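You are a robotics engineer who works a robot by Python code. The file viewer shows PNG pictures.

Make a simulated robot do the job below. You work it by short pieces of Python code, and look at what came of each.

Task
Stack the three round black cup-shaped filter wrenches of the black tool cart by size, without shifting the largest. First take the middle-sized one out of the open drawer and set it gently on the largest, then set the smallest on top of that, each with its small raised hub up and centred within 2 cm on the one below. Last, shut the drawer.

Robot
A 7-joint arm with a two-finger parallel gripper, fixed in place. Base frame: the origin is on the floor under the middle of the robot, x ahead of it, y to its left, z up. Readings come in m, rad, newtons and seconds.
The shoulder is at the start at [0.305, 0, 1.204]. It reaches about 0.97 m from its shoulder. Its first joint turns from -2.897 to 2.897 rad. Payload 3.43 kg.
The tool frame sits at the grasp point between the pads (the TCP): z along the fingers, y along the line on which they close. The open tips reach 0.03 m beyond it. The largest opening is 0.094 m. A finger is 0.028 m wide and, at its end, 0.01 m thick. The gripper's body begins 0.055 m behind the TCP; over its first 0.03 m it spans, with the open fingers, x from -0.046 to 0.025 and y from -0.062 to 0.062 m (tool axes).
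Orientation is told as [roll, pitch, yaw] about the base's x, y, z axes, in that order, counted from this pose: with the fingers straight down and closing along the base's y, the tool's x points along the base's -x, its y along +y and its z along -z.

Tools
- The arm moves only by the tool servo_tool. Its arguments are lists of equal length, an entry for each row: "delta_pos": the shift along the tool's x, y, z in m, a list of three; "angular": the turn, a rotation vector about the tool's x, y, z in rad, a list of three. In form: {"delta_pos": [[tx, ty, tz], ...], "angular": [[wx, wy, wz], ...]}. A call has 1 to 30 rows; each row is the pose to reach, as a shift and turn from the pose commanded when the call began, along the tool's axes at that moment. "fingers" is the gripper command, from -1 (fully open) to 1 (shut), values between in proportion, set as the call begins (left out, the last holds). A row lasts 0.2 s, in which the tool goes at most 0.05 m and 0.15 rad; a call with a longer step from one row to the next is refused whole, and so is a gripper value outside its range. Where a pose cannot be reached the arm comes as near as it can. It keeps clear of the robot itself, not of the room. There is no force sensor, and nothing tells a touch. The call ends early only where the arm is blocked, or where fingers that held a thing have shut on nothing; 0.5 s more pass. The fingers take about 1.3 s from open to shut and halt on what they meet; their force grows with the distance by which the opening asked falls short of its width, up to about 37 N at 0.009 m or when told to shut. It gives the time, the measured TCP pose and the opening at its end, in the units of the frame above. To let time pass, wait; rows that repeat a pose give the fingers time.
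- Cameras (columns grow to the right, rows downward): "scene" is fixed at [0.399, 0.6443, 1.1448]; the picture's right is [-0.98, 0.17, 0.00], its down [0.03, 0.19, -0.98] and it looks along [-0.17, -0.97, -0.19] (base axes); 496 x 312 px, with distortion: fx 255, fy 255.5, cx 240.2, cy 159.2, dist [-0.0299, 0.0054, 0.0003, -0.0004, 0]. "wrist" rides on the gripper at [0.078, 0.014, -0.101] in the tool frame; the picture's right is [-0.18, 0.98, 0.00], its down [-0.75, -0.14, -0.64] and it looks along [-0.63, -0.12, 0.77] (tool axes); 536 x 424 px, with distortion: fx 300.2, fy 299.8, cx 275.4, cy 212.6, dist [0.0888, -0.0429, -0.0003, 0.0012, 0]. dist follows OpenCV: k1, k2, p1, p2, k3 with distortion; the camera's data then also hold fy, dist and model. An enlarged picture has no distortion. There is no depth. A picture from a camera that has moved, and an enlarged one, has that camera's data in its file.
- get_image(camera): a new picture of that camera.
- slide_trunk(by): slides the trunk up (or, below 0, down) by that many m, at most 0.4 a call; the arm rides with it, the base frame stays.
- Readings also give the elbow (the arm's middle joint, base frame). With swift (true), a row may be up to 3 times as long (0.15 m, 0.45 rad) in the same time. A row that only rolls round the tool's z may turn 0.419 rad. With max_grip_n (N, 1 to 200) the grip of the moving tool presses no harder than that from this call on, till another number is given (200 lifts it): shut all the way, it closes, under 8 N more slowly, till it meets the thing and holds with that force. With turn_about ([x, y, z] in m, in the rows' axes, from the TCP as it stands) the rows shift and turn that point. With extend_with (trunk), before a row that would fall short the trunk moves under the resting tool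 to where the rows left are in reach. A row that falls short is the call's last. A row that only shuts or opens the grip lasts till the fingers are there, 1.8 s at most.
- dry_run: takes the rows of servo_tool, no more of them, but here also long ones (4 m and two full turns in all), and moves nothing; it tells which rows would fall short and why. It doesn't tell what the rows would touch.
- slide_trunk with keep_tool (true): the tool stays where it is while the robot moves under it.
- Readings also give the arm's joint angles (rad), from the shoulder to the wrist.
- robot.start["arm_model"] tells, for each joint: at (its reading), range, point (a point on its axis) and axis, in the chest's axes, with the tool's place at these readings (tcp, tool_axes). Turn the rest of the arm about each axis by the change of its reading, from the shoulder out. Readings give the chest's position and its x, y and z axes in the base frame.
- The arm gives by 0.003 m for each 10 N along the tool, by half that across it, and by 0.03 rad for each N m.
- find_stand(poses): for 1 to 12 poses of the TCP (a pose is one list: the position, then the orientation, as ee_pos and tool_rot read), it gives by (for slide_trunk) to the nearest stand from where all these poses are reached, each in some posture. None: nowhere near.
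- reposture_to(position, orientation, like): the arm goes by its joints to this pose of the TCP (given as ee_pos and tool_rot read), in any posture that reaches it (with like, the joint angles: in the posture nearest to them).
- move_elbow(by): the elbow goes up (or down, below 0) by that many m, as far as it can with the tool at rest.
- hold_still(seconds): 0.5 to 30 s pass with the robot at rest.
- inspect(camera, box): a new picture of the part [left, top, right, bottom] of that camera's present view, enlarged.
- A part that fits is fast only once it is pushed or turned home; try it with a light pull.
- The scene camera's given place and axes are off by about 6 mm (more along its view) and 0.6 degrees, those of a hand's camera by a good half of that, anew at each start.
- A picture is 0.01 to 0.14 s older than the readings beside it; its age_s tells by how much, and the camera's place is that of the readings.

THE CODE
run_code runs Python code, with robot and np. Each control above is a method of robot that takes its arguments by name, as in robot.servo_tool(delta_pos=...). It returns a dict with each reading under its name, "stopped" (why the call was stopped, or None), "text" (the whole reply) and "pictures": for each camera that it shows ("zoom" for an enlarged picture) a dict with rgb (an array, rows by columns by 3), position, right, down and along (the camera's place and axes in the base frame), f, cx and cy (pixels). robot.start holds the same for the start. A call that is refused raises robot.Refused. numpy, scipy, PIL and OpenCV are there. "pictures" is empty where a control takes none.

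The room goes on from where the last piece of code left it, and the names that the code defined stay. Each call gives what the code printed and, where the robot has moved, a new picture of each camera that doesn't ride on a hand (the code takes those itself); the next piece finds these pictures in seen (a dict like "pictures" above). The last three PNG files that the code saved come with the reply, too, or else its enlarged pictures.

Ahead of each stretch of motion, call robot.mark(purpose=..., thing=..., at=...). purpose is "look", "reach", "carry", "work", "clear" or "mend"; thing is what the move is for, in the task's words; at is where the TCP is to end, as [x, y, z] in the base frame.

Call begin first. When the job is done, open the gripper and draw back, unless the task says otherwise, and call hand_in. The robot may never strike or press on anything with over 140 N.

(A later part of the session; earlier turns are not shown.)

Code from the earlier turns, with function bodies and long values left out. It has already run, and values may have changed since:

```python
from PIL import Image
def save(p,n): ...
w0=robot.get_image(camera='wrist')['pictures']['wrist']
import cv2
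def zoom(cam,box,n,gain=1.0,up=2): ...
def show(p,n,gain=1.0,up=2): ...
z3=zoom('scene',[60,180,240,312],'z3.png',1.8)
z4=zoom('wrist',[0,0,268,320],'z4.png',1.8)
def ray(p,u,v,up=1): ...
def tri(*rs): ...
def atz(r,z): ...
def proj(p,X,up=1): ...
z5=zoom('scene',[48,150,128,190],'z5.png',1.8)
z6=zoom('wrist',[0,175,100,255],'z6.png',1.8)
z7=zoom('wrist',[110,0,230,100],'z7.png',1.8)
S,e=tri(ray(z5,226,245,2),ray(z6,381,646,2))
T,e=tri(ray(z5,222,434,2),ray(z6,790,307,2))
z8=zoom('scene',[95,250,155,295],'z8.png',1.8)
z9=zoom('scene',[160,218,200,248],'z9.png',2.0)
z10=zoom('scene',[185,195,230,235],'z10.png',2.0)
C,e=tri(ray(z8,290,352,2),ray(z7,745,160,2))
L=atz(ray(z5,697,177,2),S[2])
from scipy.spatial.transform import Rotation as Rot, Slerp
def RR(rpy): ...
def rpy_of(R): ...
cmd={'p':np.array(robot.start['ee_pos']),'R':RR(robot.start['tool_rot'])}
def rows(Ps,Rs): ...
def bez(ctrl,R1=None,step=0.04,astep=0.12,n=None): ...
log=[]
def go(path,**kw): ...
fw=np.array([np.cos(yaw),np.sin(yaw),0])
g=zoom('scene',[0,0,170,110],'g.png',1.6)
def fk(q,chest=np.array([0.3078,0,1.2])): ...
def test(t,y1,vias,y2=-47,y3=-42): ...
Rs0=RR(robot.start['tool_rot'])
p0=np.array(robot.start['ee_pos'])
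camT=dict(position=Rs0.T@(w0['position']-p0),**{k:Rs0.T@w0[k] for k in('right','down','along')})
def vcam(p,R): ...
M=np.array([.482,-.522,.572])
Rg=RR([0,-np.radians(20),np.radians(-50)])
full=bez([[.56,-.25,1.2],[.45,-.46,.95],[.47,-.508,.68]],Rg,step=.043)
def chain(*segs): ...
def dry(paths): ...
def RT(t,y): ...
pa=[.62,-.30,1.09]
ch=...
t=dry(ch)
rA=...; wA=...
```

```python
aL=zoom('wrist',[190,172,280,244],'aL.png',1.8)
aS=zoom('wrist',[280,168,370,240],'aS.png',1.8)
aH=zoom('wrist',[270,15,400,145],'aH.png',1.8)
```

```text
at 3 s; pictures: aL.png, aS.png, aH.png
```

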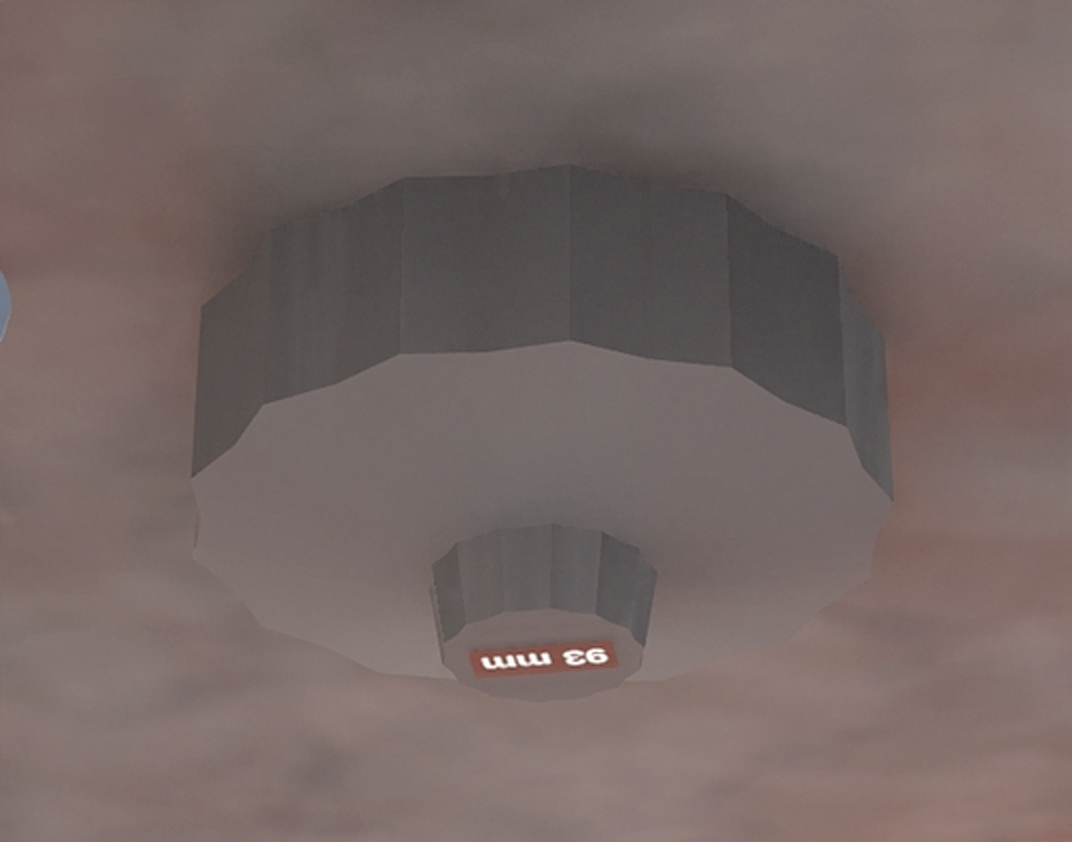

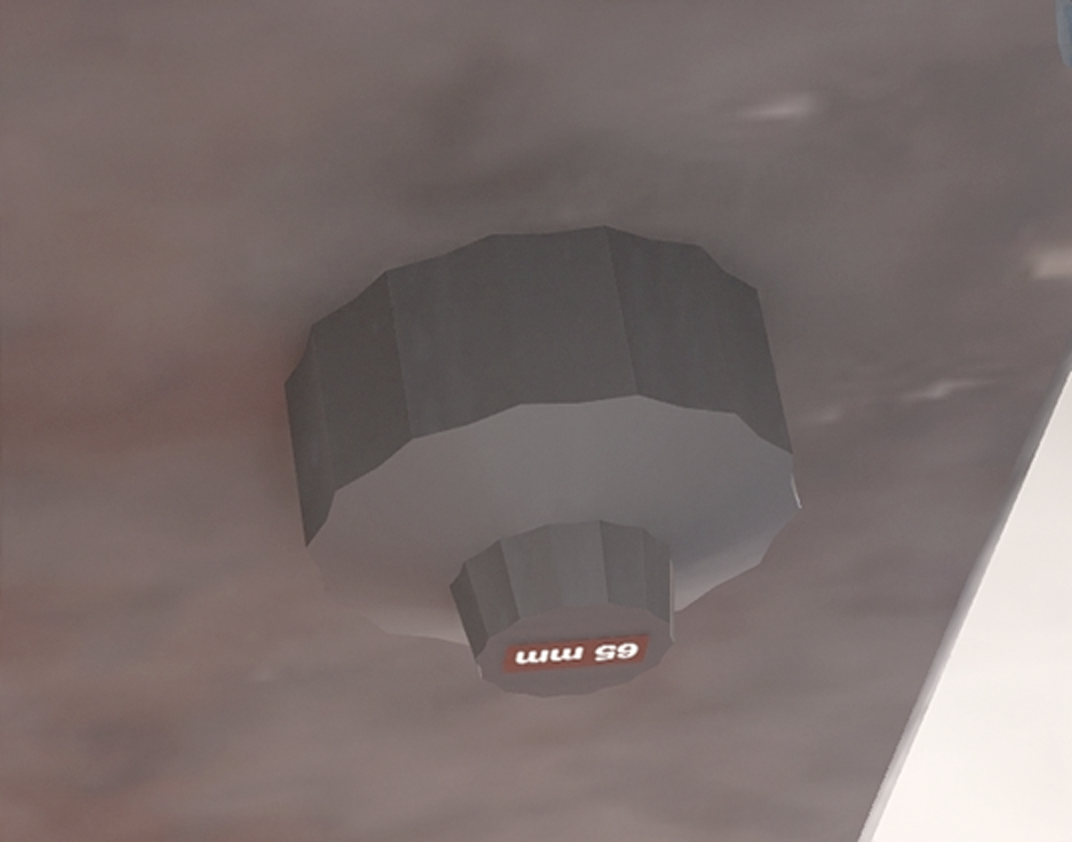

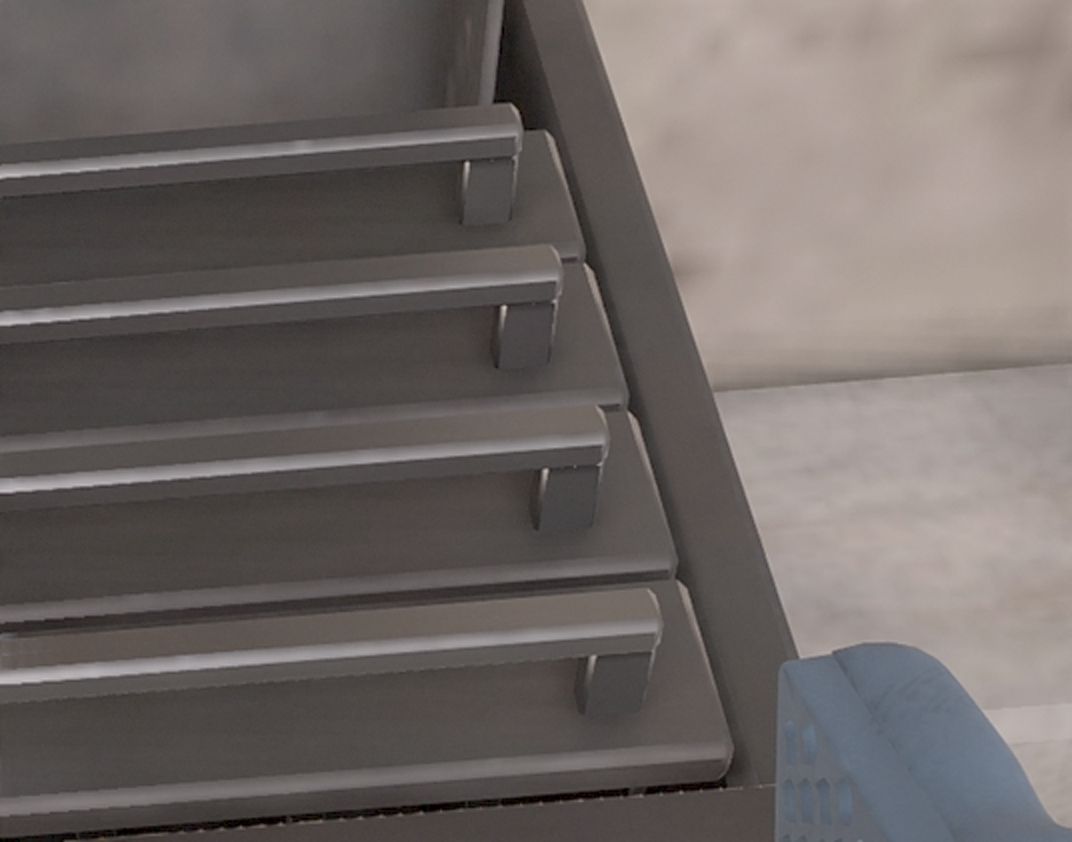

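```python
from scipy.optimize import least_squares
# views: id -> kind ; obs: (pic, viewid, spec, u, v, sigma_px)
obs=[]
def add(p,vid,spec,u,v,s=2.0): obs.append((p,vid,spec,u,v,s))
W={'S':[.93,-.497,.873,.0365,np.radians(135.7)],'L':[.824,-.607,.873,.0505,np.radians(135.7)]}
H=[.028,.048]
def wp(w,H,kind,k=0):
    if kind=='hub': return np.array([w[0],w[1],w[2]+H[1]])
    a=w[4]+k*2*np.pi/14
    return np.array([w[0]+w[3]*np.cos(a),w[1]+w[3]*np.sin(a),w[2]+(H[0] if kind=='top' else 0)])
def addw(p,vid,n,hub,top=(),bot=(),s=2.0):
    add(p,vid,(n,'hub',0),*hub,s);off=np.array(hub)-proj(p,wp(W[n],H,'hub'),2)[0]
    for kind,l in(('top',top),('bot',bot)):
        P=proj(p,[wp(W[n],H,kind,k) for k in range(14)],2)+off;ks=[]
        for q in l:
            d=np.linalg.norm(P-q,axis=1);k=int(d.argmin());ks.append((k,int(d[k])));add(p,vid,(n,kind,k),*q,s)
        print(n,kind,ks)
addw(aL,'A','L',(544,659),[(191,478),(263,405),(400,353),(570,340),(731,367),(847,427),(893,500),(195,555),(262,627),(384,673),(872,577)],[(202,306),(271,230),(404,178),(570,164),(727,193),(838,256),(885,338)])
addw(aS,'A','S',(577,654),[(306,546),(335,491),(412,439),(520,405),(637,395),(738,414),(793,455),(801,507),(760,564)],[(285,385),(313,326),(388,271),(492,235),(606,226),(701,246),(757,290)])
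addw(z6,'0','S',(380,648),[(254,420),(330,401),(436,412),(542,454),(629,516),(675,585)],[(353,315),(430,294),(530,305),(630,346),(710,407),(755,475),(757,537)])
addw(z5,'sc','S',(226,245));addw(z5,'sc','L',(697,177))
PT={'scr':T,'fc':C,'wall':np.array([.6942,-.2026,.5917]),'sp1':np.array([.7432,-.3205,.5287]),'sp2':np.array([.7674,-.3954,.5281])}
add(z5,'sc','scr',222,434,4);add(z6,'0','scr',790,307,6);add(aS,'A','scr',783,108,6)
add(z8,'sc','fc',290,352,5);add(z7,'0','fc',745,160,5)
add(z8,'sc','sp1',283,281,8);add(z7,'0','sp1',386,427,8)
add(z8,'sc','sp2',277,142,10);add(z7,'0','sp2',168,566,10)
del PT['wall']
for nm,a,b,c in [('h1',(155,75),(273,405),(657,622)),('h2',(164,145),(309,364),(604,437)),('h3',(173,215),(337,327),(558,276)),('h4',(182,285),(362,297),(518,132))]:
    PT[nm]=tri(ray(z3,*a,2),ray(z4,*b,2))[0];add(z3,'sc',nm,*a,3);add(z4,'0',nm,*b,3);add(aH,'A',nm,*c,5)
def corr(p,e):
    B=np.c_[p['right'],p['down'],p['along']];U,_,Vt=np.linalg.svd(B);B=U@Vt
    c=dict(p);c['position']=p['position']+B@e[:3];B=B@Rot.from_rotvec(e[3:]).as_matrix()
    c['right'],c['down'],c['along']=B.T;return c
sol={}
def BA(extra=None,verbose=True):
    vids=sorted({o[1] for o in obs}-{'sc'})
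    blocks=[('ew',np.zeros(6)),('es',np.zeros(6)),('H',np.array(H))]+[('v'+v,np.zeros(6)) for v in vids]+[(n,np.array(w)) for n,w in W.items()]+list(PT.items())
    sl={};i=0
    for n,b in blocks: sl[n]=slice(i,i+len(b));i+=len(b)
    def f(x):
        d={n:x[s] for n,s in sl.items()};r=[];cc={}
        for p,vid,sp,u,v,s in obs:
            if id(p) not in cc: cc[id(p)]=corr(p,d['es'] if vid=='sc' else d['ew']+d['v'+vid])
            X=d[sp] if isinstance(sp,str) else (sp(d) if callable(sp) else wp(d[sp[0]],d['H'],sp[1],sp[2]))
            r.append((proj(cc[id(p)],X,2)[0]-(u,v))/s)
        r.append(d['ew']/np.array([.0025]*3+[.004]*3));r.append(d['es']/np.array([.004,.004,.008]+[.007]*3))
        for v in vids: r.append(d['v'+v]/np.array([.0005]*3+[.0015]*3))
        r.append([(d['S'][2]-d['L'][2])/.0003])
        if extra: r.append(extra(d))
        return np.concatenate(r)
    R=least_squares(f,np.concatenate([b for _,b in blocks]),x_scale=.001,loss='soft_l1',f_scale=2)
    sd=np.sqrt(np.diag(np.linalg.pinv(R.jac.T@R.jac)))
    for n,s in sl.items():
        sol[n]=R.x[s]
        if verbose: print(n,R.x[s],'+-',sd[s])
    print('cost',R.cost,len(R.fun),'big',[(o[1],o[2],R.fun[2*i:2*i+2].round(1)) for i,o in enumerate(obs) if np.abs(R.fun[2*i:2*i+2]).max()>2.5])
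BA()
```

```text
L top [(2, 49), (2, 63), (1, 81), (13, 82), (12, 68), (11, 53), (11, 41), (3, 23), (4, 31), (5, 53), (10, 27)]
L bot [(2, 45), (1, 72), (0, 86), (13, 86), (12, 76), (11, 65), (11, 39)]
S top [(3, 24), (3, 41), (1, 53), (0, 57), (13, 52), (12, 40), (12, 30), (11, 15), (10, 31)]
S bot [(3, 23), (2, 41), (1, 52), (0, 59), (13, 56), (13, 47), (12, 25)]
S top [(2, 29), (1, 46), (0, 51), (13, 49), (12, 41), (11, 35)]
S bot [(2, 26), (1, 40), (0, 48), (13, 48), (12, 44), (11, 39), (11, 24)]
S top []
S bot []
L top []
L bot []
ew [ 0.0019  0.0033  0.0054  0.0009  0.0024 -0.0038] +- [0.0023 0.0026 0.0031 0.0025 0.0034 0.0029]
es [ 0.0018  0.      0.0027  0.0034  0.0047 -0.0002] +- [0.0037 0.0036 0.0059 0.0033 0.0036 0.0039]
H [0.0281 0.0487] +- [0.0002 0.0004]
v0 [ 0.0002 -0.0001  0.0002  0.0001  0.0014  0.0014] +- [0.0005 0.0005 0.0005 0.0014 0.0016 0.0016]
vA [-0.0001  0.0003 -0.      0.     -0.001  -0.0022] +- [0.0005 0.0005 0.0005 0.0014 0.0015 0.0018]
S [ 0.9207 -0.4822  0.8787  0.0362  2.5702] +- [0.0039 0.0045 0.004  0.0003 0.0056]
L [ 0.8061 -0.5835  0.8788  0.0505  2.5789] +- [0.0035 0.0052 0.004  0.0005 0.0052]
scr [ 0.8995 -0.4197  0.8775] +- [0.0038 0.0043 0.0041]
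fc [ 0.6938 -0.1855  0.5989] +- [0.0029 0.0038 0.0059]
sp1 [ 0.7411 -0.3171  0.5348] +- [0.0036 0.0055 0.0074]
sp2 [ 0.7638 -0.3914  0.5347] +- [0.0041 0.0069 0.0083]
h1 [ 0.8407 -0.3553  0.8301] +- [0.0037 0.0039 0.0046]
h2 [ 0.8406 -0.3557  0.7695] +- [0.0037 0.004  0.005 ]
h3 [ 0.8403 -0.3562  0.7087] +- [0.0037 0.004  0.0054]
h4 [ 0.8407 -0.3569  0.6463] +- [0.0036 0.0041 0.0058]
cost 1200.5440321442431 171 big [('A', ('L', 'top', 2), array([-35.5,  35.5])), ('A', ('L', 'top', 1), array([-68. ,  24.6])), ('A', ('L', 'top', 11), array([-22.8, -35.8])), ('A', ('L', 'top', 10), array([ 11.4, -36.1])), ('A', ('L', 'bot', 11), array([-22.3, -39. ])), ('A', ('S', 'top', 3), array([-14.5,  28.6])), ('A', ('S', 'top', 12), array([-27.3, -18.8])), ('A', ('S', 'top', 11), array([ -2.9, -23.6])), ('A', ('S', 'top', 10), array([ 20.7, -24.8])), ('A', ('S', 'bot', 13), array([-45.7,  -8. ])), ('A', ('S', 'bot', 12), array([-26.1, -19.3])), ('0', ('S', 'bot', 11), array([ -0.5, -29.2]))]
at 3 s; pictures: none, as the robot has not moved
```

```python
def reassign():
    for i,(p,vid,sp,u,v,s) in enumerate(obs):
        if isinstance(sp,tuple) and sp[1]!='hub':
            c=corr(p,sol['es'] if vid=='sc' else sol['ew']+sol['v'+vid])
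            P=proj(c,[wp(sol[sp[0]],sol['H'],sp[1],k) for k in range(14)],2)
            obs[i]=(p,vid,(sp[0],sp[1],int(np.linalg.norm(P-(u,v),axis=1).argmin())),u,v,s)
    for n in W: W[n]=list(sol[n])
reassign();BA()
cs=lambda p:corr(p,sol['es'])
cw=lambda p:corr(p,sol['ew'])
zf=(sol['sp1'][2]+sol['sp2'][2])/2
M=atz(ray(cs(z9),521,276,2),zf+sol['H'][1]);C=sol['fc'];C2=atz(ray(cs(z10),724,314,2),C[2])
print('M',M,'C2',C2,np.degrees(np.arctan2(*(C2-C)[[1,0]])),(M-C)@fw)
```

```text
ew [ 0.0008  0.0023  0.003  -0.0021  0.004   0.0008] +- [0.002  0.0023 0.0024 0.0022 0.0034 0.0025]
es [ 0.0013 -0.0006  0.0033  0.0029  0.006   0.0037] +- [0.0036 0.0036 0.0059 0.0032 0.0036 0.0037]
H [0.0281 0.0489] +- [0.0002 0.0004]
v0 [ 0.0001 -0.0001  0.0001  0.0001  0.0012 -0.0001] +- [0.0005 0.0005 0.0005 0.0014 0.0015 0.0014]
vA [-0.0001  0.0001 -0.     -0.0004 -0.0006  0.0002] +- [0.0005 0.0005 0.0005 0.0014 0.0015 0.0014]
S [ 0.9178 -0.4799  0.8816  0.0359  2.5785] +- [0.0034 0.0041 0.0034 0.0002 0.0048]
L [ 0.8029 -0.5799  0.8817  0.0502  2.5792] +- [0.0031 0.0045 0.0034 0.0004 0.0047]
scr [ 0.8968 -0.4177  0.8811] +- [0.0034 0.0039 0.0035]
fc [ 0.6935 -0.1839  0.6025] +- [0.0027 0.0035 0.0052]
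sp1 [ 0.7404 -0.3148  0.5391] +- [0.0033 0.0051 0.0067]
sp2 [ 0.7629 -0.3886  0.5392] +- [0.0038 0.0065 0.0076]
h1 [ 0.8387 -0.3533  0.8338] +- [0.0034 0.0036 0.004 ]
h2 [ 0.8389 -0.3535  0.7737] +- [0.0034 0.0036 0.0044]
h3 [ 0.839  -0.3539  0.7132] +- [0.0034 0.0037 0.0047]
h4 [ 0.8396 -0.3544  0.6512] +- [0.0034 0.0037 0.0051]
cost 20.93440697838377 171 big []
M [ 0.4717 -0.4989  0.5881] C2 [ 0.265  -0.6164  0.6025] -134.72730925194233 0.0612501074164581
at 3 s; pictures: none, as the robot has not moved
```

```python
yaw=np.radians(-45.0)
fw=np.array([np.cos(yaw),np.sin(yaw),0]);lf=np.array([-np.sin(yaw),np.cos(yaw),0])
Rg=RT(20,-58)
G=np.array([M[0],M[1],zf+.0185])-.02*Rg[:,2]
pre=G-.10*Rg[:,2]
ch=chain(([[.57,-.43,.97],pre+[0.02,-0.01,.13],pre],Rg,{}),([G],None,{}))
t=dry(ch);print(G,pre,t)
print('dist to cart front',[round(float((sol['h1']-p)@fw),3) for p in ch[0][0]])
if t.startswith('every'):
    robot.mark(purpose='reach',thing='middle-sized filter wrench',at=G.tolist())
    go(ch[0])
    rB=robot.get_image(camera='wrist');wB=rB['pictures']['wrist'];show(wB,'wB.png',1.8)
    print(proj(cw(wB),M))
```

```text
[ 0.468  -0.4931  0.5765] [ 0.4499 -0.4641  0.6704] every row is in reach
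dist to cart front [0.188, 0.182, 0.177, 0.172, 0.167, 0.165, 0.163, 0.164, 0.165, 0.168, 0.172, 0.177, 0.182, 0.186, 0.191, 0.194, 0.197]
time: 7.5
ee_pos: [0.4469, -0.4632, 0.672]
tool_rot: [-0.002, -0.346, -1.012]
gripper_width: 0.0941
joint angles: [2.122, 1.326, -2.278, 1.792, 0.712, -0.799, 1.168]
elbow: [0.1269, -0.3398, 1.0776]
joints allow a turn about the tool's z of: [0.0, -4.538]
trunk travel left (down, up): [-0.319, 0.171]
chest position: [0.3059, -0.0013, 1.2024]
chest axes: [[1.0, 0.0, -0.001], [0.0, 1.0, 0.0008], [0.001, -0.0008, 1.0]]
stopped None cmd [ 0.4499 -0.4641  0.6704] [ 0.     -0.3491 -1.0123] err [-0.003   0.0009  0.0016]
[[276.2519 124.5153]]
at 8 s; pictures: scene, wB.png
```

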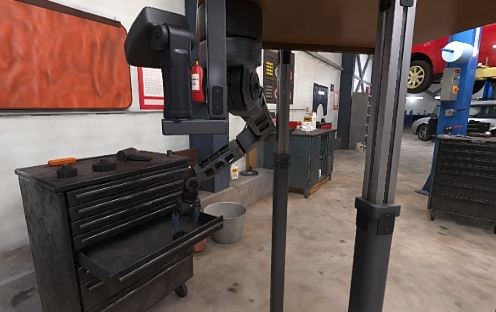

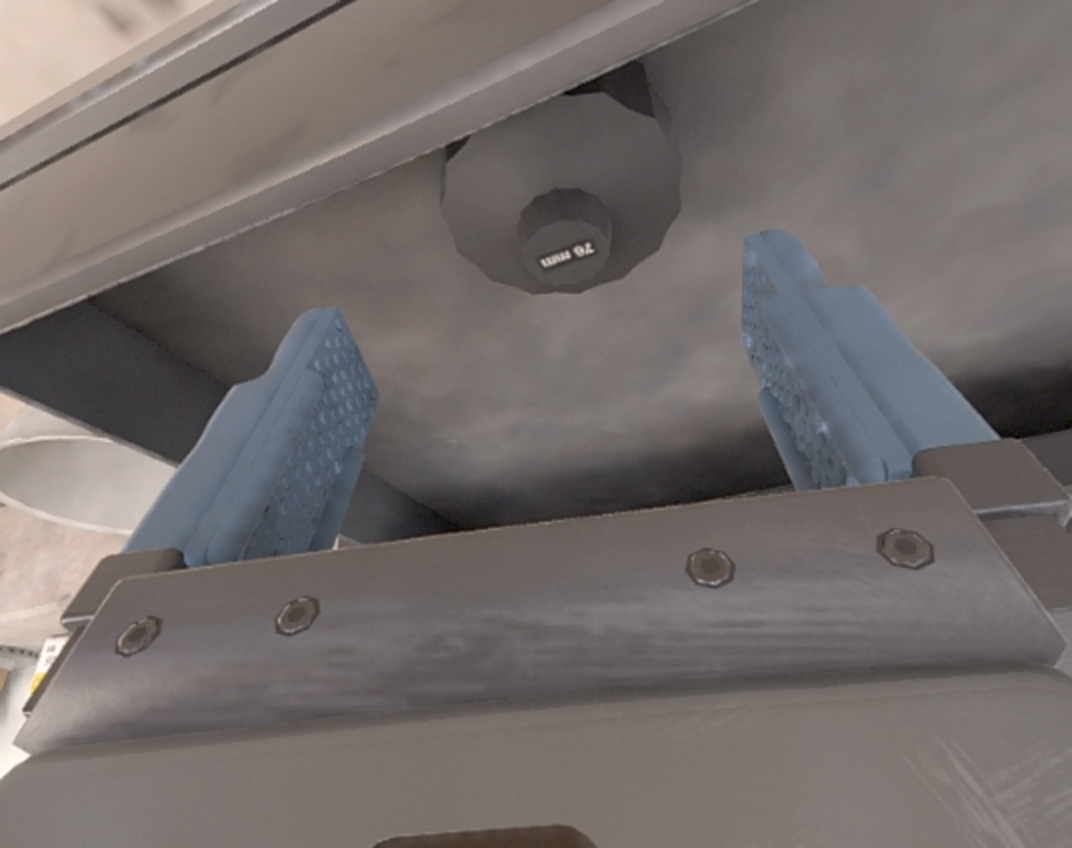

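```python
bM=zoom('wrist',[200,20,365,152],'bM.png',2.0)
bF=zoom('wrist',[130,60,420,270],'bF.png',1.8)
bS=zoom('scene',[150,195,225,245],'bS.png',2.0)
Rm=RR(rB['tool_rot']);pm=np.array(rB['ee_pos'])
tips=[pm+Rm@[x,y,.03] for y in(-.047,.047) for x in (.014,-.014)]
print(proj(bF,tips,2),proj(cw(bF),tips,2),proj(cs(bS),tips,2))
print(Rm.T@(wB['position']-pm), RR(rA['tool_rot']).T@(wA['position']-rA['ee_pos']))
```

```text
Traceback (most recent call last):
  File "code17", line 5, in <module>
    Rm=RR(rB['tool_rot']);pm=np.array(rB['ee_pos'])
          ~~^^^^^^^^^^^^
KeyError: 'tool_rot'
at 8 s; pictures: bM.png, bF.png, bS.png
```

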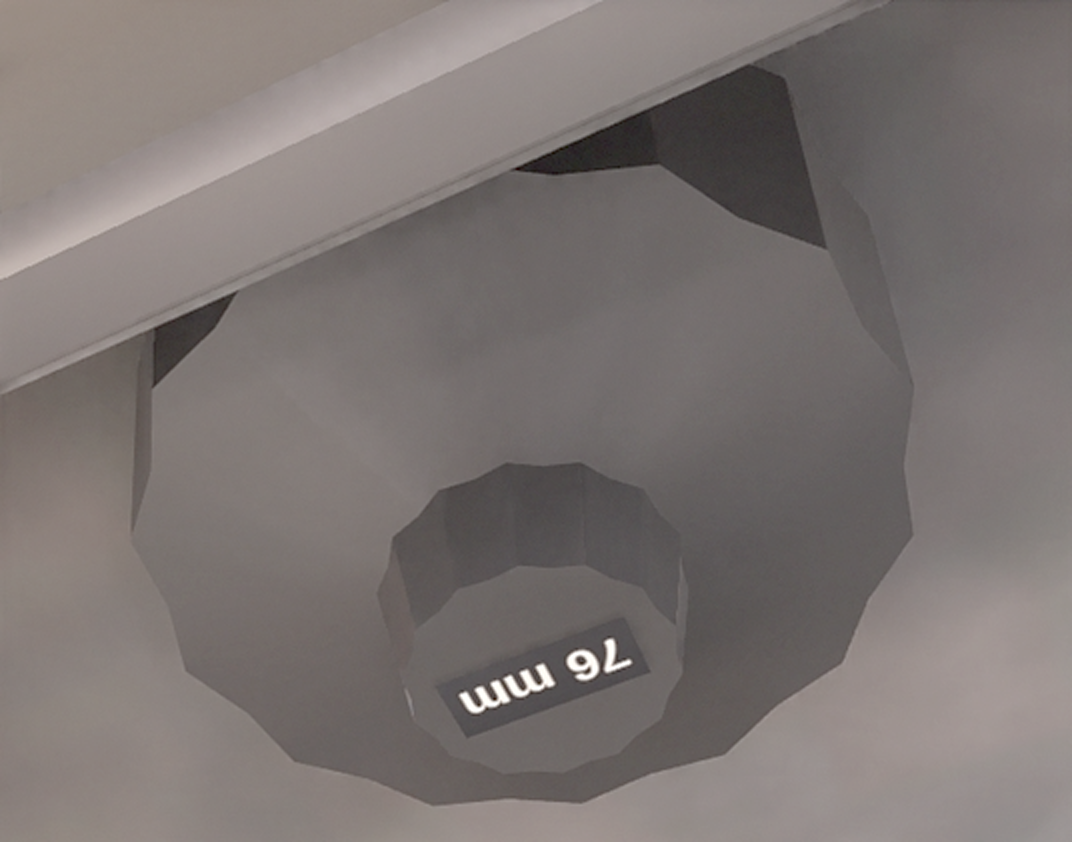

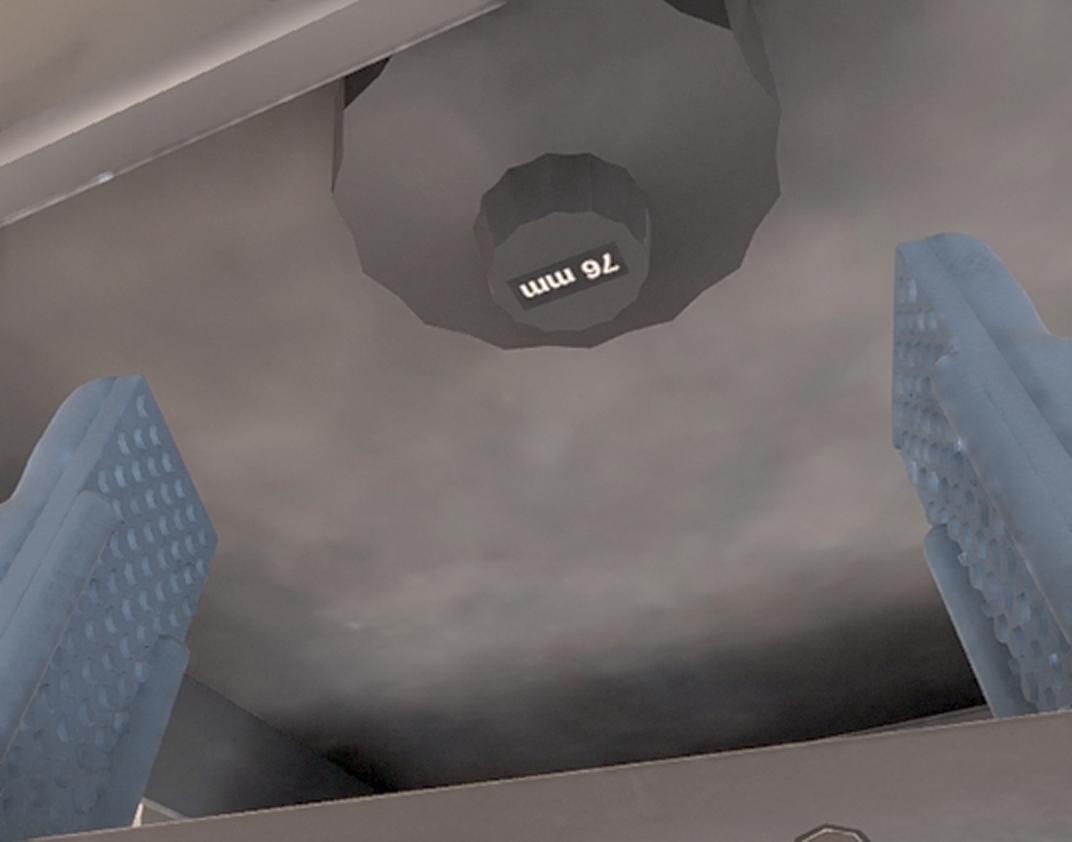

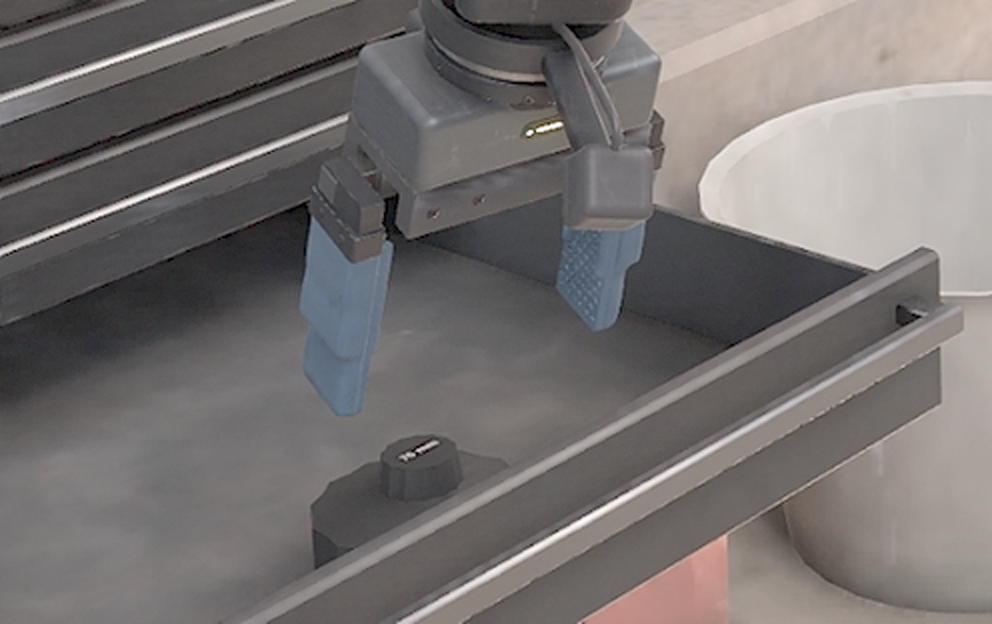

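```python
for r,w in((robot.start,w0),(log[0],wA),(log[1],wB)):
    Rm=RR(r['tool_rot']);print(Rm.T@(w['position']-r['ee_pos']),Rm.T@w['right'],Rm.T@w['along'])
print(rB['text'],bM['position'],bF['position'],wB['position'])
Rm=RR(log[1]['tool_rot']);pm=np.array(log[1]['ee_pos'])
tips=[pm+Rm@[x,y,.03] for y in(-.047,.047) for x in (.014,-.014)]
print(proj(bF,tips,2),proj(cw(bF),tips,2),proj(cs(bS),tips,2),sep='\n')
tips0=[p0+Rs0@[x,y,.03] for y in(-.047,.047) for x in (.014,-.014)]
print(proj(cs(g),tips0,2))
```

```text
[ 0.0767  0.0143 -0.1028] [-0.1848  0.9828  0.0001] [-0.6302 -0.1186  0.7672]
[ 0.0769  0.0147 -0.1023] [-0.1819  0.9834 -0.0008] [-0.6307 -0.116   0.7673]
[ 0.076   0.0161 -0.1012] [-0.1847  0.9829 -0.0024] [-0.6317 -0.1168  0.7663]
taken [ 0.4046 -0.3648  0.7414] [ 0.4046 -0.3648  0.7414] [ 0.4046 -0.3648  0.7414]
[[147.2849 376.0524]
 [224.7704 544.3367]
 [883.5425 246.6689]
 [881.8963 441.8388]]
[[127.1186 350.764 ]
 [208.1247 524.9846]
 [879.257  216.624 ]
 [877.5115 418.8957]]
[[591.5278 325.3628]
 [552.9043 280.2753]
 [365.231  402.495 ]
 [327.9422 353.7717]]
[[464.3979 545.6662]
 [396.5391 545.13  ]
 [357.942  532.6066]
 [277.6287 531.8588]]
at 8 s; pictures: none, as the robot has not moved
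```

```python
H=list(sol['H'])
m0=atz(ray(bM,544,676,2),.588)
W['M']=[m0[0],m0[1],.588-H[1],.0415,2.579]
addw(bM,'B','M',(544,676),[(659,164),(826,248),(913,383),(913,534),(842,663),(724,754),(582,802),(433,805),(294,761),(186,669),(132,535),(153,387)],[(784,77),(866,212)])
addw(z9,'sc','M',(521,276))
camP=np.array([.0775,.0143,-.1013])
Bc=np.c_[[-0.1838,0.983,-0.001],[-0.754,-0.1417,-0.6413],[-0.6308,-0.1171,0.767]];U,_,Vt=np.linalg.svd(Bc);Bc=U@Vt
def toolpose(p):
    B=np.c_[p['right'],p['down'],p['along']];R=B@Bc.T;return p['position']-R@camP,R
PT['fing']=np.array([.0138,.047,.03])
def ftip(p,R,sx,sy): return lambda d: p+R@(d['fing']*[sx,sy,1])
pb,Rb=toolpose(bF)
for (sx,sy),uv in zip([(1,-1),(-1,-1),(1,1),(-1,1)],[(142,375),(218,540),(896,245),(892,445)]): add(bF,'F',ftip(pb,Rb,sx,sy),*uv,3)
for (sx,sy),uv in zip([(1,-1),(-1,-1)],[(594,332),(556,288)]): add(bS,'sc',ftip(pb,Rb,sx,sy),*uv,3)
pq,Rq=toolpose(w0)
for (sx,sy),uv in zip([(1,-1),(-1,-1),(1,1)],[(464,548),(394,547),(350,534)]): add(g,'sc',ftip(pq,Rq,sx,sy),*uv,3)
def ex(d): return np.r_[(d['fing']-[.0138,.047,.03])/[.0005,.0007,.0007],(d['M'][3]-(d['S'][3]+(d['L'][3]-d['S'][3])*11/28))/.0002]
BA(ex)
```

```text
M top [(12, 18), (11, 18), (10, 17), (9, 12), (8, 9), (7, 6), (6, 5), (5, 6), (4, 9), (3, 12), (2, 15), (1, 18)]
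M bot [(11, 22), (10, 21)]
M top []
M bot []
ew [ 0.0007  0.0012  0.0017 -0.0012  0.0084 -0.0017] +- [0.0007 0.0008 0.0014 0.0019 0.0027 0.0018]
es [ 0.0005 -0.006   0.0094  0.0004  0.0032  0.0011] +- [0.0026 0.0028 0.0019 0.0023 0.0023 0.0026]
H [0.0279 0.0485] +- [0.0002 0.0003]
v0 [ 0.0001 -0.0001  0.0001  0.      0.0008 -0.    ] +- [0.0005 0.0005 0.0005 0.0012 0.0014 0.0013]
vA [ 0.0002  0.0005 -0.0001 -0.0015  0.0005  0.0003] +- [0.0005 0.0005 0.0005 0.0014 0.0013 0.0013]
vB [-0.0001  0.     -0.      0.0008 -0.0003 -0.0001] +- [0.0005 0.0005 0.0005 0.0014 0.0014 0.0014]
vF [-0.0001 -0.0003  0.      0.0004 -0.0002 -0.0004] +- [0.0005 0.0005 0.0005 0.0015 0.0015 0.0015]
S [ 0.9158 -0.4745  0.884   0.0356  2.5834] +- [0.0016 0.0021 0.0016 0.0002 0.0041]
L [ 0.8023 -0.5742  0.8841  0.0498  2.5846] +- [0.0015 0.0025 0.0017 0.0003 0.0038]
M [ 0.4732 -0.4908  0.547   0.0411  2.591 ] +- [0.0007 0.0015 0.0014 0.0003 0.0037]
scr [ 0.8946 -0.4127  0.8837] +- [0.0018 0.0021 0.0018]
fc [ 0.6916 -0.1805  0.6092] +- [0.0013 0.0021 0.0025]
sp1 [ 0.7387 -0.31    0.5459] +- [0.002  0.0037 0.0043]
sp2 [ 0.7613 -0.3832  0.5456] +- [0.0027 0.0051 0.0056]
h1 [ 0.8366 -0.3492  0.8368] +- [0.0022 0.0021 0.0026]
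h2 [ 0.8368 -0.3493  0.7772] +- [0.0022 0.0022 0.0029]
h3 [ 0.8368 -0.3497  0.7173] +- [0.0021 0.0022 0.0031]
h4 [ 0.8375 -0.3501  0.6559] +- [0.0021 0.0023 0.0032]
fing [0.0139 0.0478 0.0302] +- [0.0002 0.0005 0.0007]
cost 34.37347886983065 237 big []
at 8 s; pictures: none, as the robot has not moved
```

```python
print(pb,np.array(log[1]['ee_pos']),rpy_of(Rb))
err=(pb+np.array(log[1]['ee_pos']))/2-cmd['p']
G=sol['M'][:3]+[0,0,.0185]-.02*Rg[:,2]
p1=G-.034*Rg[:,2]
robot.mark(purpose='reach',thing='middle-sized filter wrench',at=G.tolist())
go(bez([p1-err],None,n=4))
cM=zoom('wrist',[130,20,420,250],'cM.png',2.0)
cS=zoom('scene',[155,200,215,245],'cS.png',2.0)
def overlay(p,e,n,w,gain=2.0,R=None):
    show(p,n,gain);a=np.array(Image.open(n))
    for w_ in w:
        P=proj(corr(p,e),[wp(w_,sol['H'],kind,k) for kind in('top','bot') for k in range(14)]+[wp(w_,sol['H'],'hub')],2)
        for i,q in enumerate(P): cv2.circle(a,(int(round(q[0])),int(round(q[1]))),3,(0,255,0) if i<14 or i==28 else (255,0,0),-1)
    Image.fromarray(a).save(n)
overlay(cM,sol['ew'],'cMo.png',[sol['M']])
print(G,p1,toolpose(cM)[0])
```

```text
[ 0.4493 -0.4635  0.6726] [ 0.4469 -0.4632  0.672 ] [-0.0006 -0.3475 -1.0129]
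time: 8.7
ee_pos: [0.4627, -0.4738, 0.615]
tool_rot: [-0.001, -0.346, -1.01]
gripper_width: 0.0941
joint angles: [2.051, 1.225, -2.293, 1.613, 0.691, -0.731, 1.147]
elbow: [0.1594, -0.3426, 1.0411]
joints allow a turn about the tool's z of: [0.175, -4.538]
trunk travel left (down, up): [-0.319, 0.171]
chest position: [0.3059, -0.0009, 1.2023]
chest axes: [[1.0, 0.0, -0.001], [0.0, 1.0, 0.0008], [0.001, -0.0008, 1.0]]
stopped None cmd [ 0.4653 -0.4759  0.6144] [ 0.     -0.3491 -1.0123] err [-0.0026  0.0021  0.0006]
[ 0.4696 -0.485   0.5843] [ 0.4634 -0.4752  0.6162] [ 0.4646 -0.4738  0.6162]
at 9 s; pictures: scene, cM.png, cS.png, cMo.png
```

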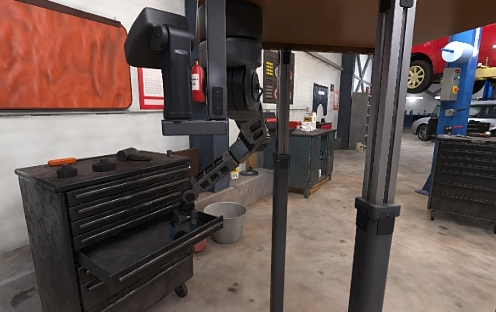

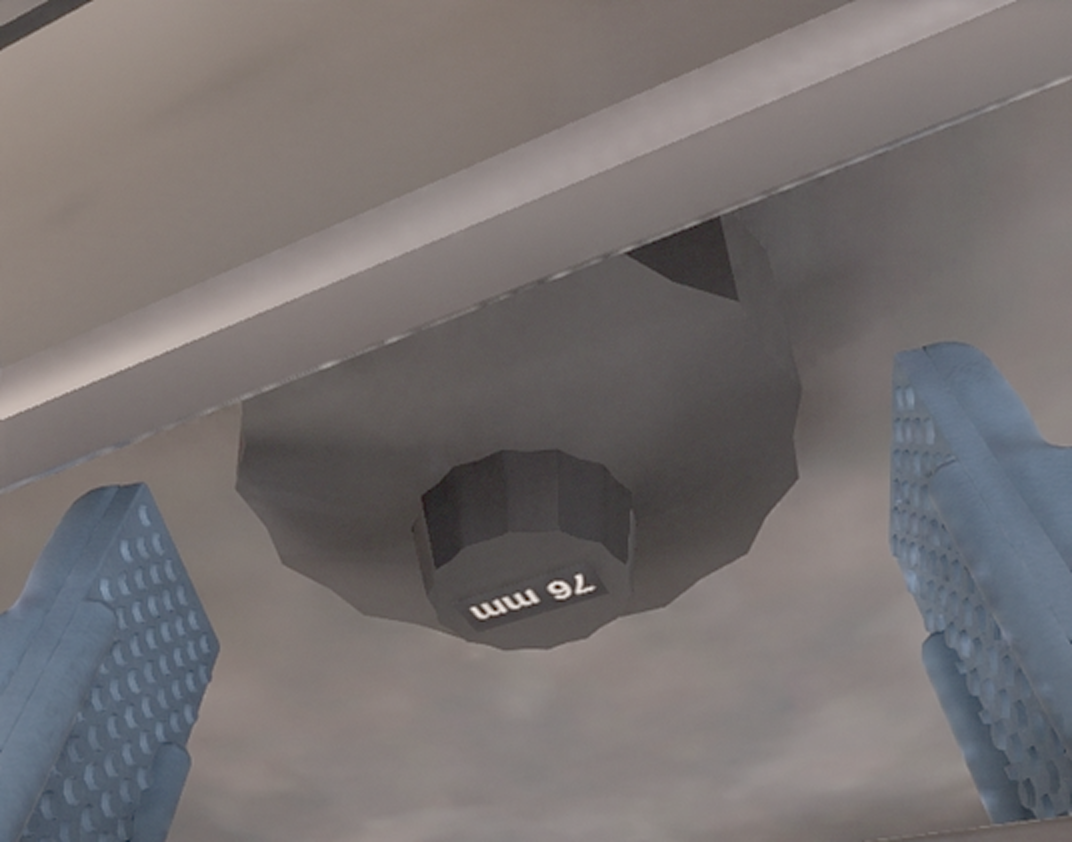

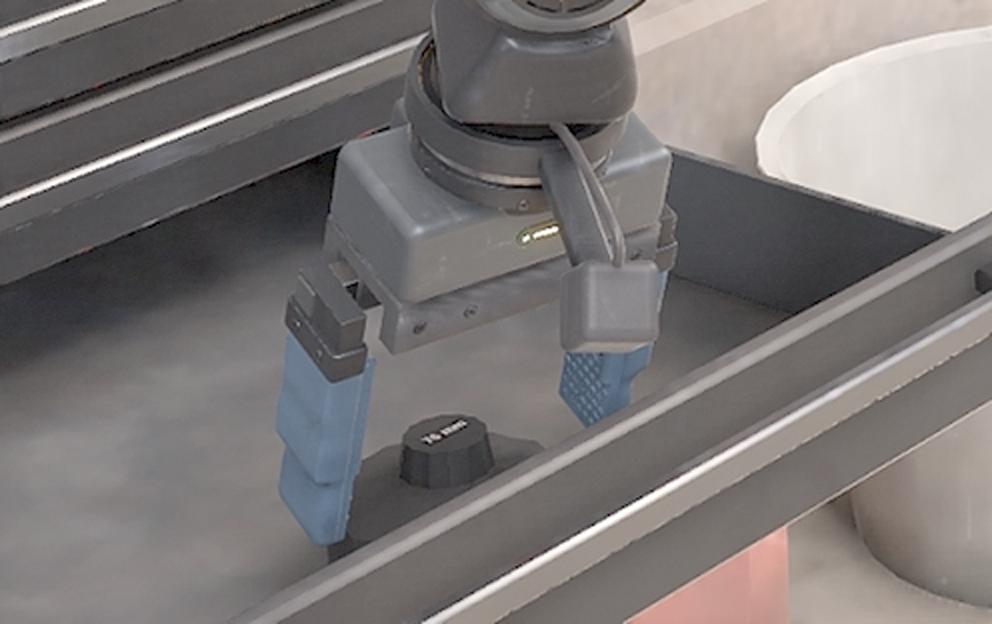

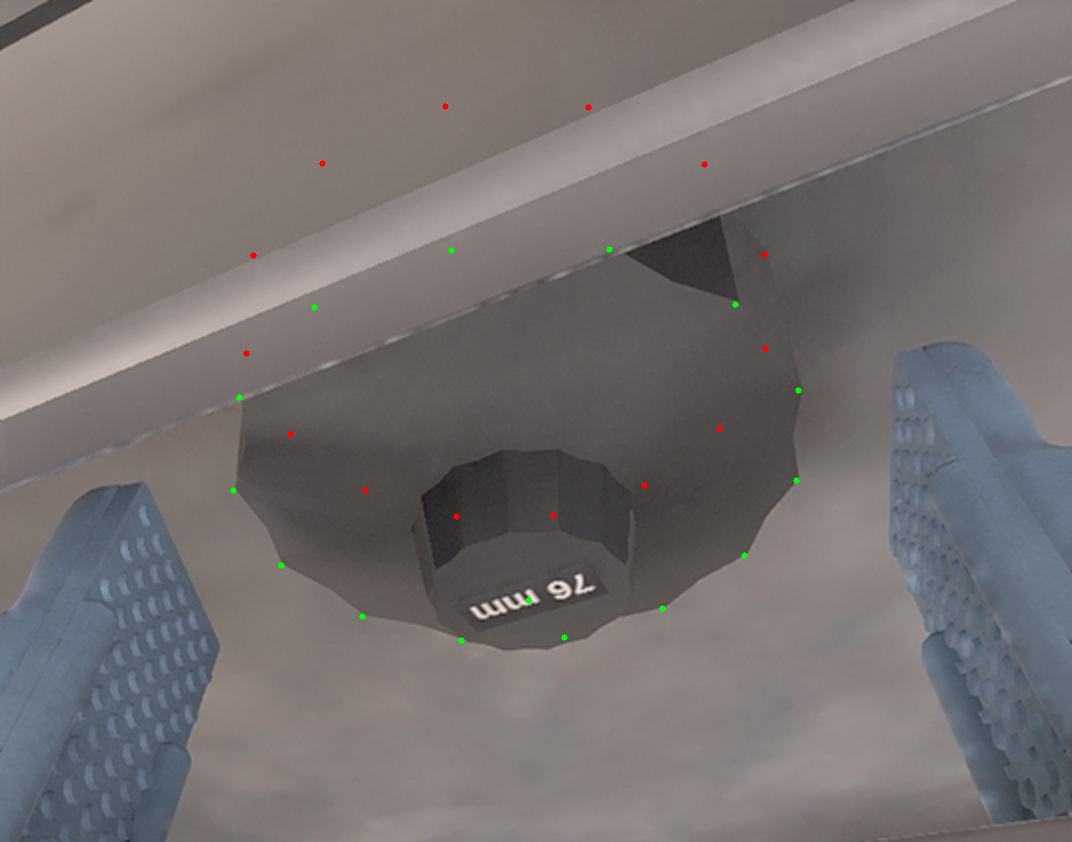

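```python
W['M']=list(sol['M']);H=list(sol['H'])
addw(cM,'C','M',(532,597),[(739,301),(802,387),(799,478),(747,553),(665,606),(364,613),(283,563),(235,488)])
pc,Rc=toolpose(cM)
tgt=cmd['p']+(G-pc)
robot.mark(purpose='reach',thing='middle-sized filter wrench',at=G.tolist())
r=go(bez([tgt],None,n=4))
if not r['stopped']:
    r=go(([cmd['p']],[cmd['R']]),fingers=1,max_grip_n=25)
dM=zoom('wrist',[130,40,420,270],'dM.png',2.0)
dS=zoom('scene',[155,200,215,245],'dS.png',2.0)
overlay(dM,sol['ew'],'dMo.png',[sol['M']])
print(toolpose(dM)[0])
```

```text
M top [(11, 4), (10, 3), (9, 2), (8, 2), (7, 2), (4, 3), (3, 4), (2, 5)]
M bot []
time: 10.0
ee_pos: [0.4664, -0.4868, 0.5842]
tool_rot: [-0.004, -0.345, -1.011]
gripper_width: 0.0941
joint angles: [2.035, 1.131, -2.255, 1.477, 0.705, -0.702, 1.047]
elbow: [0.1731, -0.3292, 1.01]
joints allow a turn about the tool's z of: [0.0, -4.538]
trunk travel left (down, up): [-0.319, 0.171]
chest position: [0.3055, -0.0011, 1.203]
chest axes: [[1.0, 0.0, -0.001], [0.0, 1.0, 0.0008], [0.001, -0.0008, 1.0]]
stopped None cmd [ 0.4703 -0.4871  0.5825] [ 0.     -0.3491 -1.0123] err [-0.0039  0.0003  0.0017]
time: 11.2
ee_pos: [0.4663, -0.4863, 0.5841]
tool_rot: [-0.002, -0.343, -1.013]
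gripper_width: 0.0842
joint angles: [2.035, 1.131, -2.255, 1.478, 0.707, -0.702, 1.045]
elbow: [0.1702, -0.3278, 1.011]
joints allow a turn about the tool's z of: [0.0, -4.538]
trunk travel left (down, up): [-0.319, 0.171]
chest position: [0.3055, -0.0011, 1.2029]
chest axes: [[1.0, 0.0, -0.001], [0.0, 1.0, 0.0008], [0.001, -0.0008, 1.0]]
stopped None cmd [ 0.4703 -0.4871  0.5825] [ 0.     -0.3491 -1.0123] err [-0.004   0.0008  0.0016]
[ 0.4684 -0.4857  0.5841]
at 11 s; pictures: scene, dM.png, dS.png, dMo.png
```

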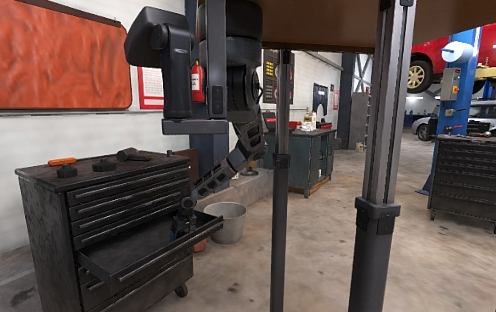

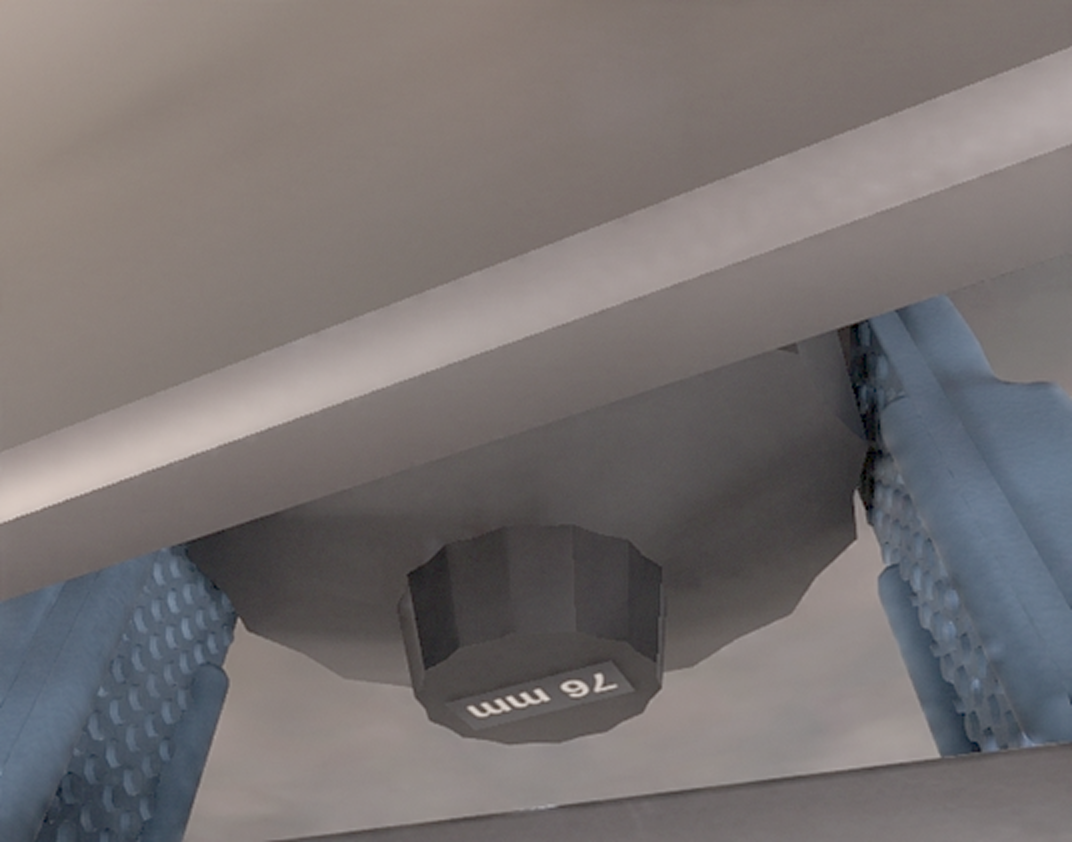

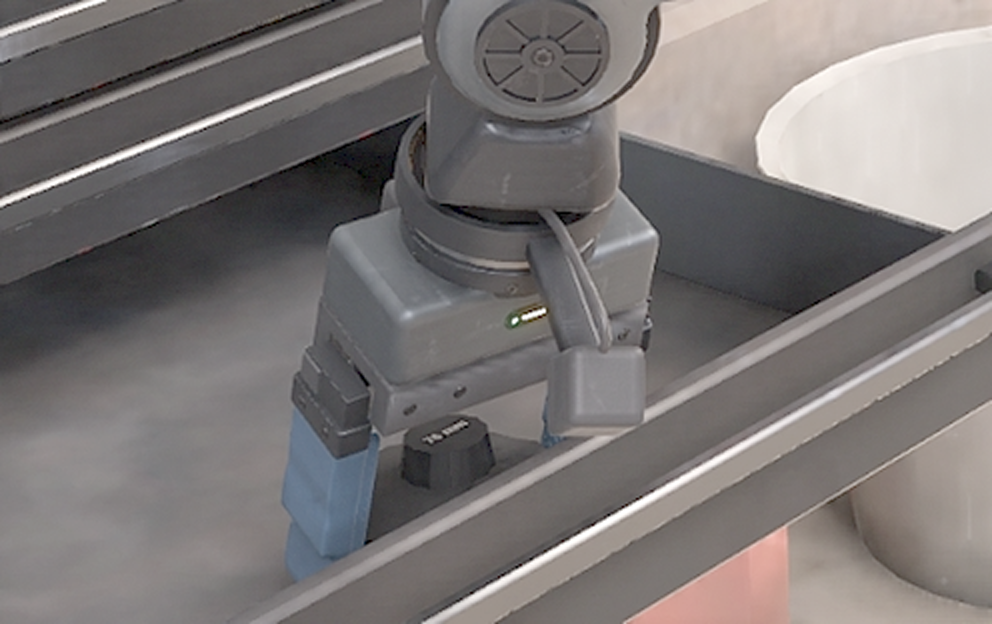

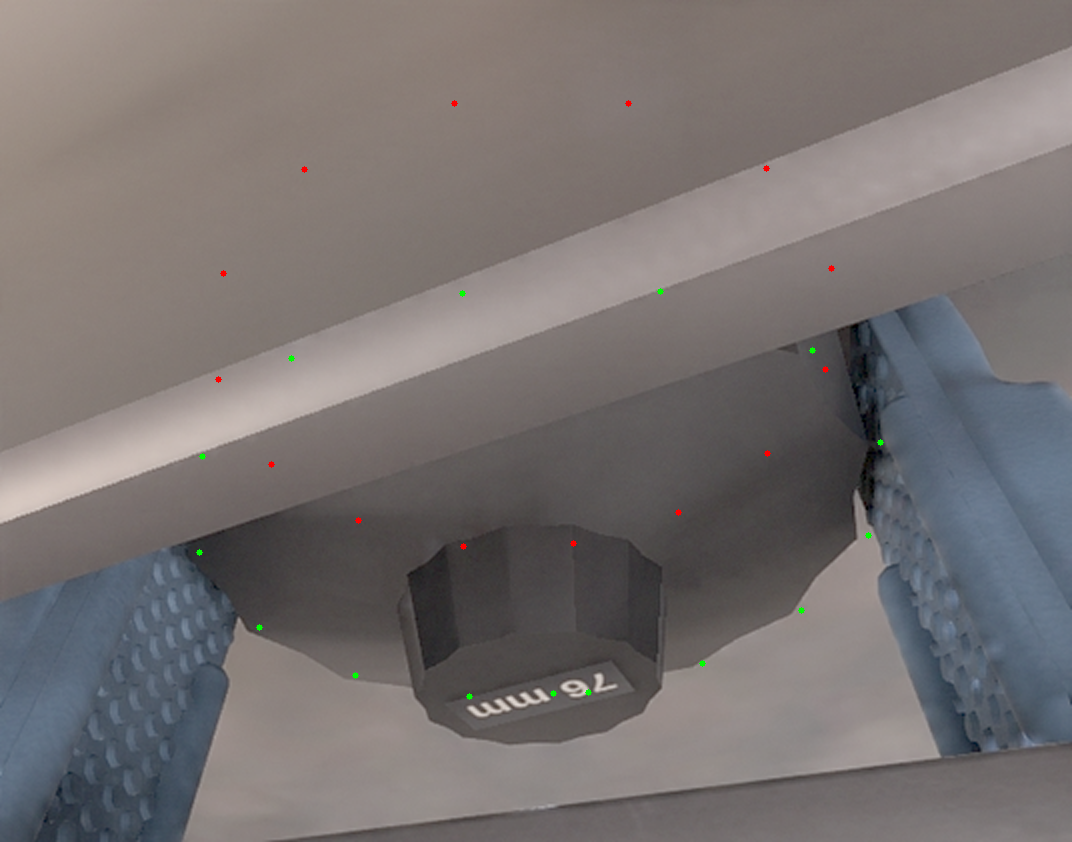

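```python
Rp=RT(20,-50)
Lc=sol['L'][:3].copy()
place=Lc+[0,0,sol['H'][1]+.0185]-.02*Rp[:,2]
hov=place+[0,0,.04]-.012*fw
l1=cmd['p']+[0,0,.13]+.008*fw
ch=chain(([l1],None,dict(n=6)),([l1+[0.02,0,.2],[.56,-.46,1.06],hov-.09*fw+[0,0,.04],hov],Rp,{}),([place-[0,0,.02]],None,{}))
print([(round(float(p@fw),3),round(float(p[2]),3)) for p in ch[1][0]])
t=dry(ch);print(t)
if t.startswith('every'):
    robot.mark(purpose='carry',thing='middle-sized filter wrench',at=place.tolist())
    go(ch[0])
    eM=zoom('wrist',[130,40,420,270],'eM.png',2.0)
    eS=zoom('scene',[150,175,215,225],'eS.png',2.0)
```

```text
[(0.686, 0.728), (0.688, 0.749), (0.69, 0.774), (0.693, 0.803), (0.697, 0.834), (0.703, 0.867), (0.712, 0.9), (0.723, 0.933), (0.739, 0.964), (0.759, 0.991), (0.783, 1.011), (0.811, 1.024), (0.84, 1.031), (0.869, 1.031), (0.896, 1.028), (0.92, 1.022), (0.94, 1.016), (0.955, 1.01)]
every row is in reach
time: 13.0
ee_pos: [0.4723, -0.4926, 0.7126]
tool_rot: [0.0, -0.343, -1.013]
gripper_width: 0.0842
joint angles: [2.091, 1.356, -2.169, 1.78, 0.841, -0.857, 1.072]
elbow: [0.1406, -0.3525, 1.0967]
joints allow a turn about the tool's z of: [0.175, -4.538]
trunk travel left (down, up): [-0.319, 0.171]
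chest position: [0.3056, -0.0009, 1.204]
chest axes: [[1.0, 0.0, -0.001], [0.0, 1.0, 0.0009], [0.001, -0.0009, 1.0]]
stopped None cmd [ 0.476  -0.4928  0.7125] [ 0.     -0.3491 -1.0123] err [-0.0037  0.0002  0.0001]
at 13 s; pictures: scene, eM.png, eS.png
```

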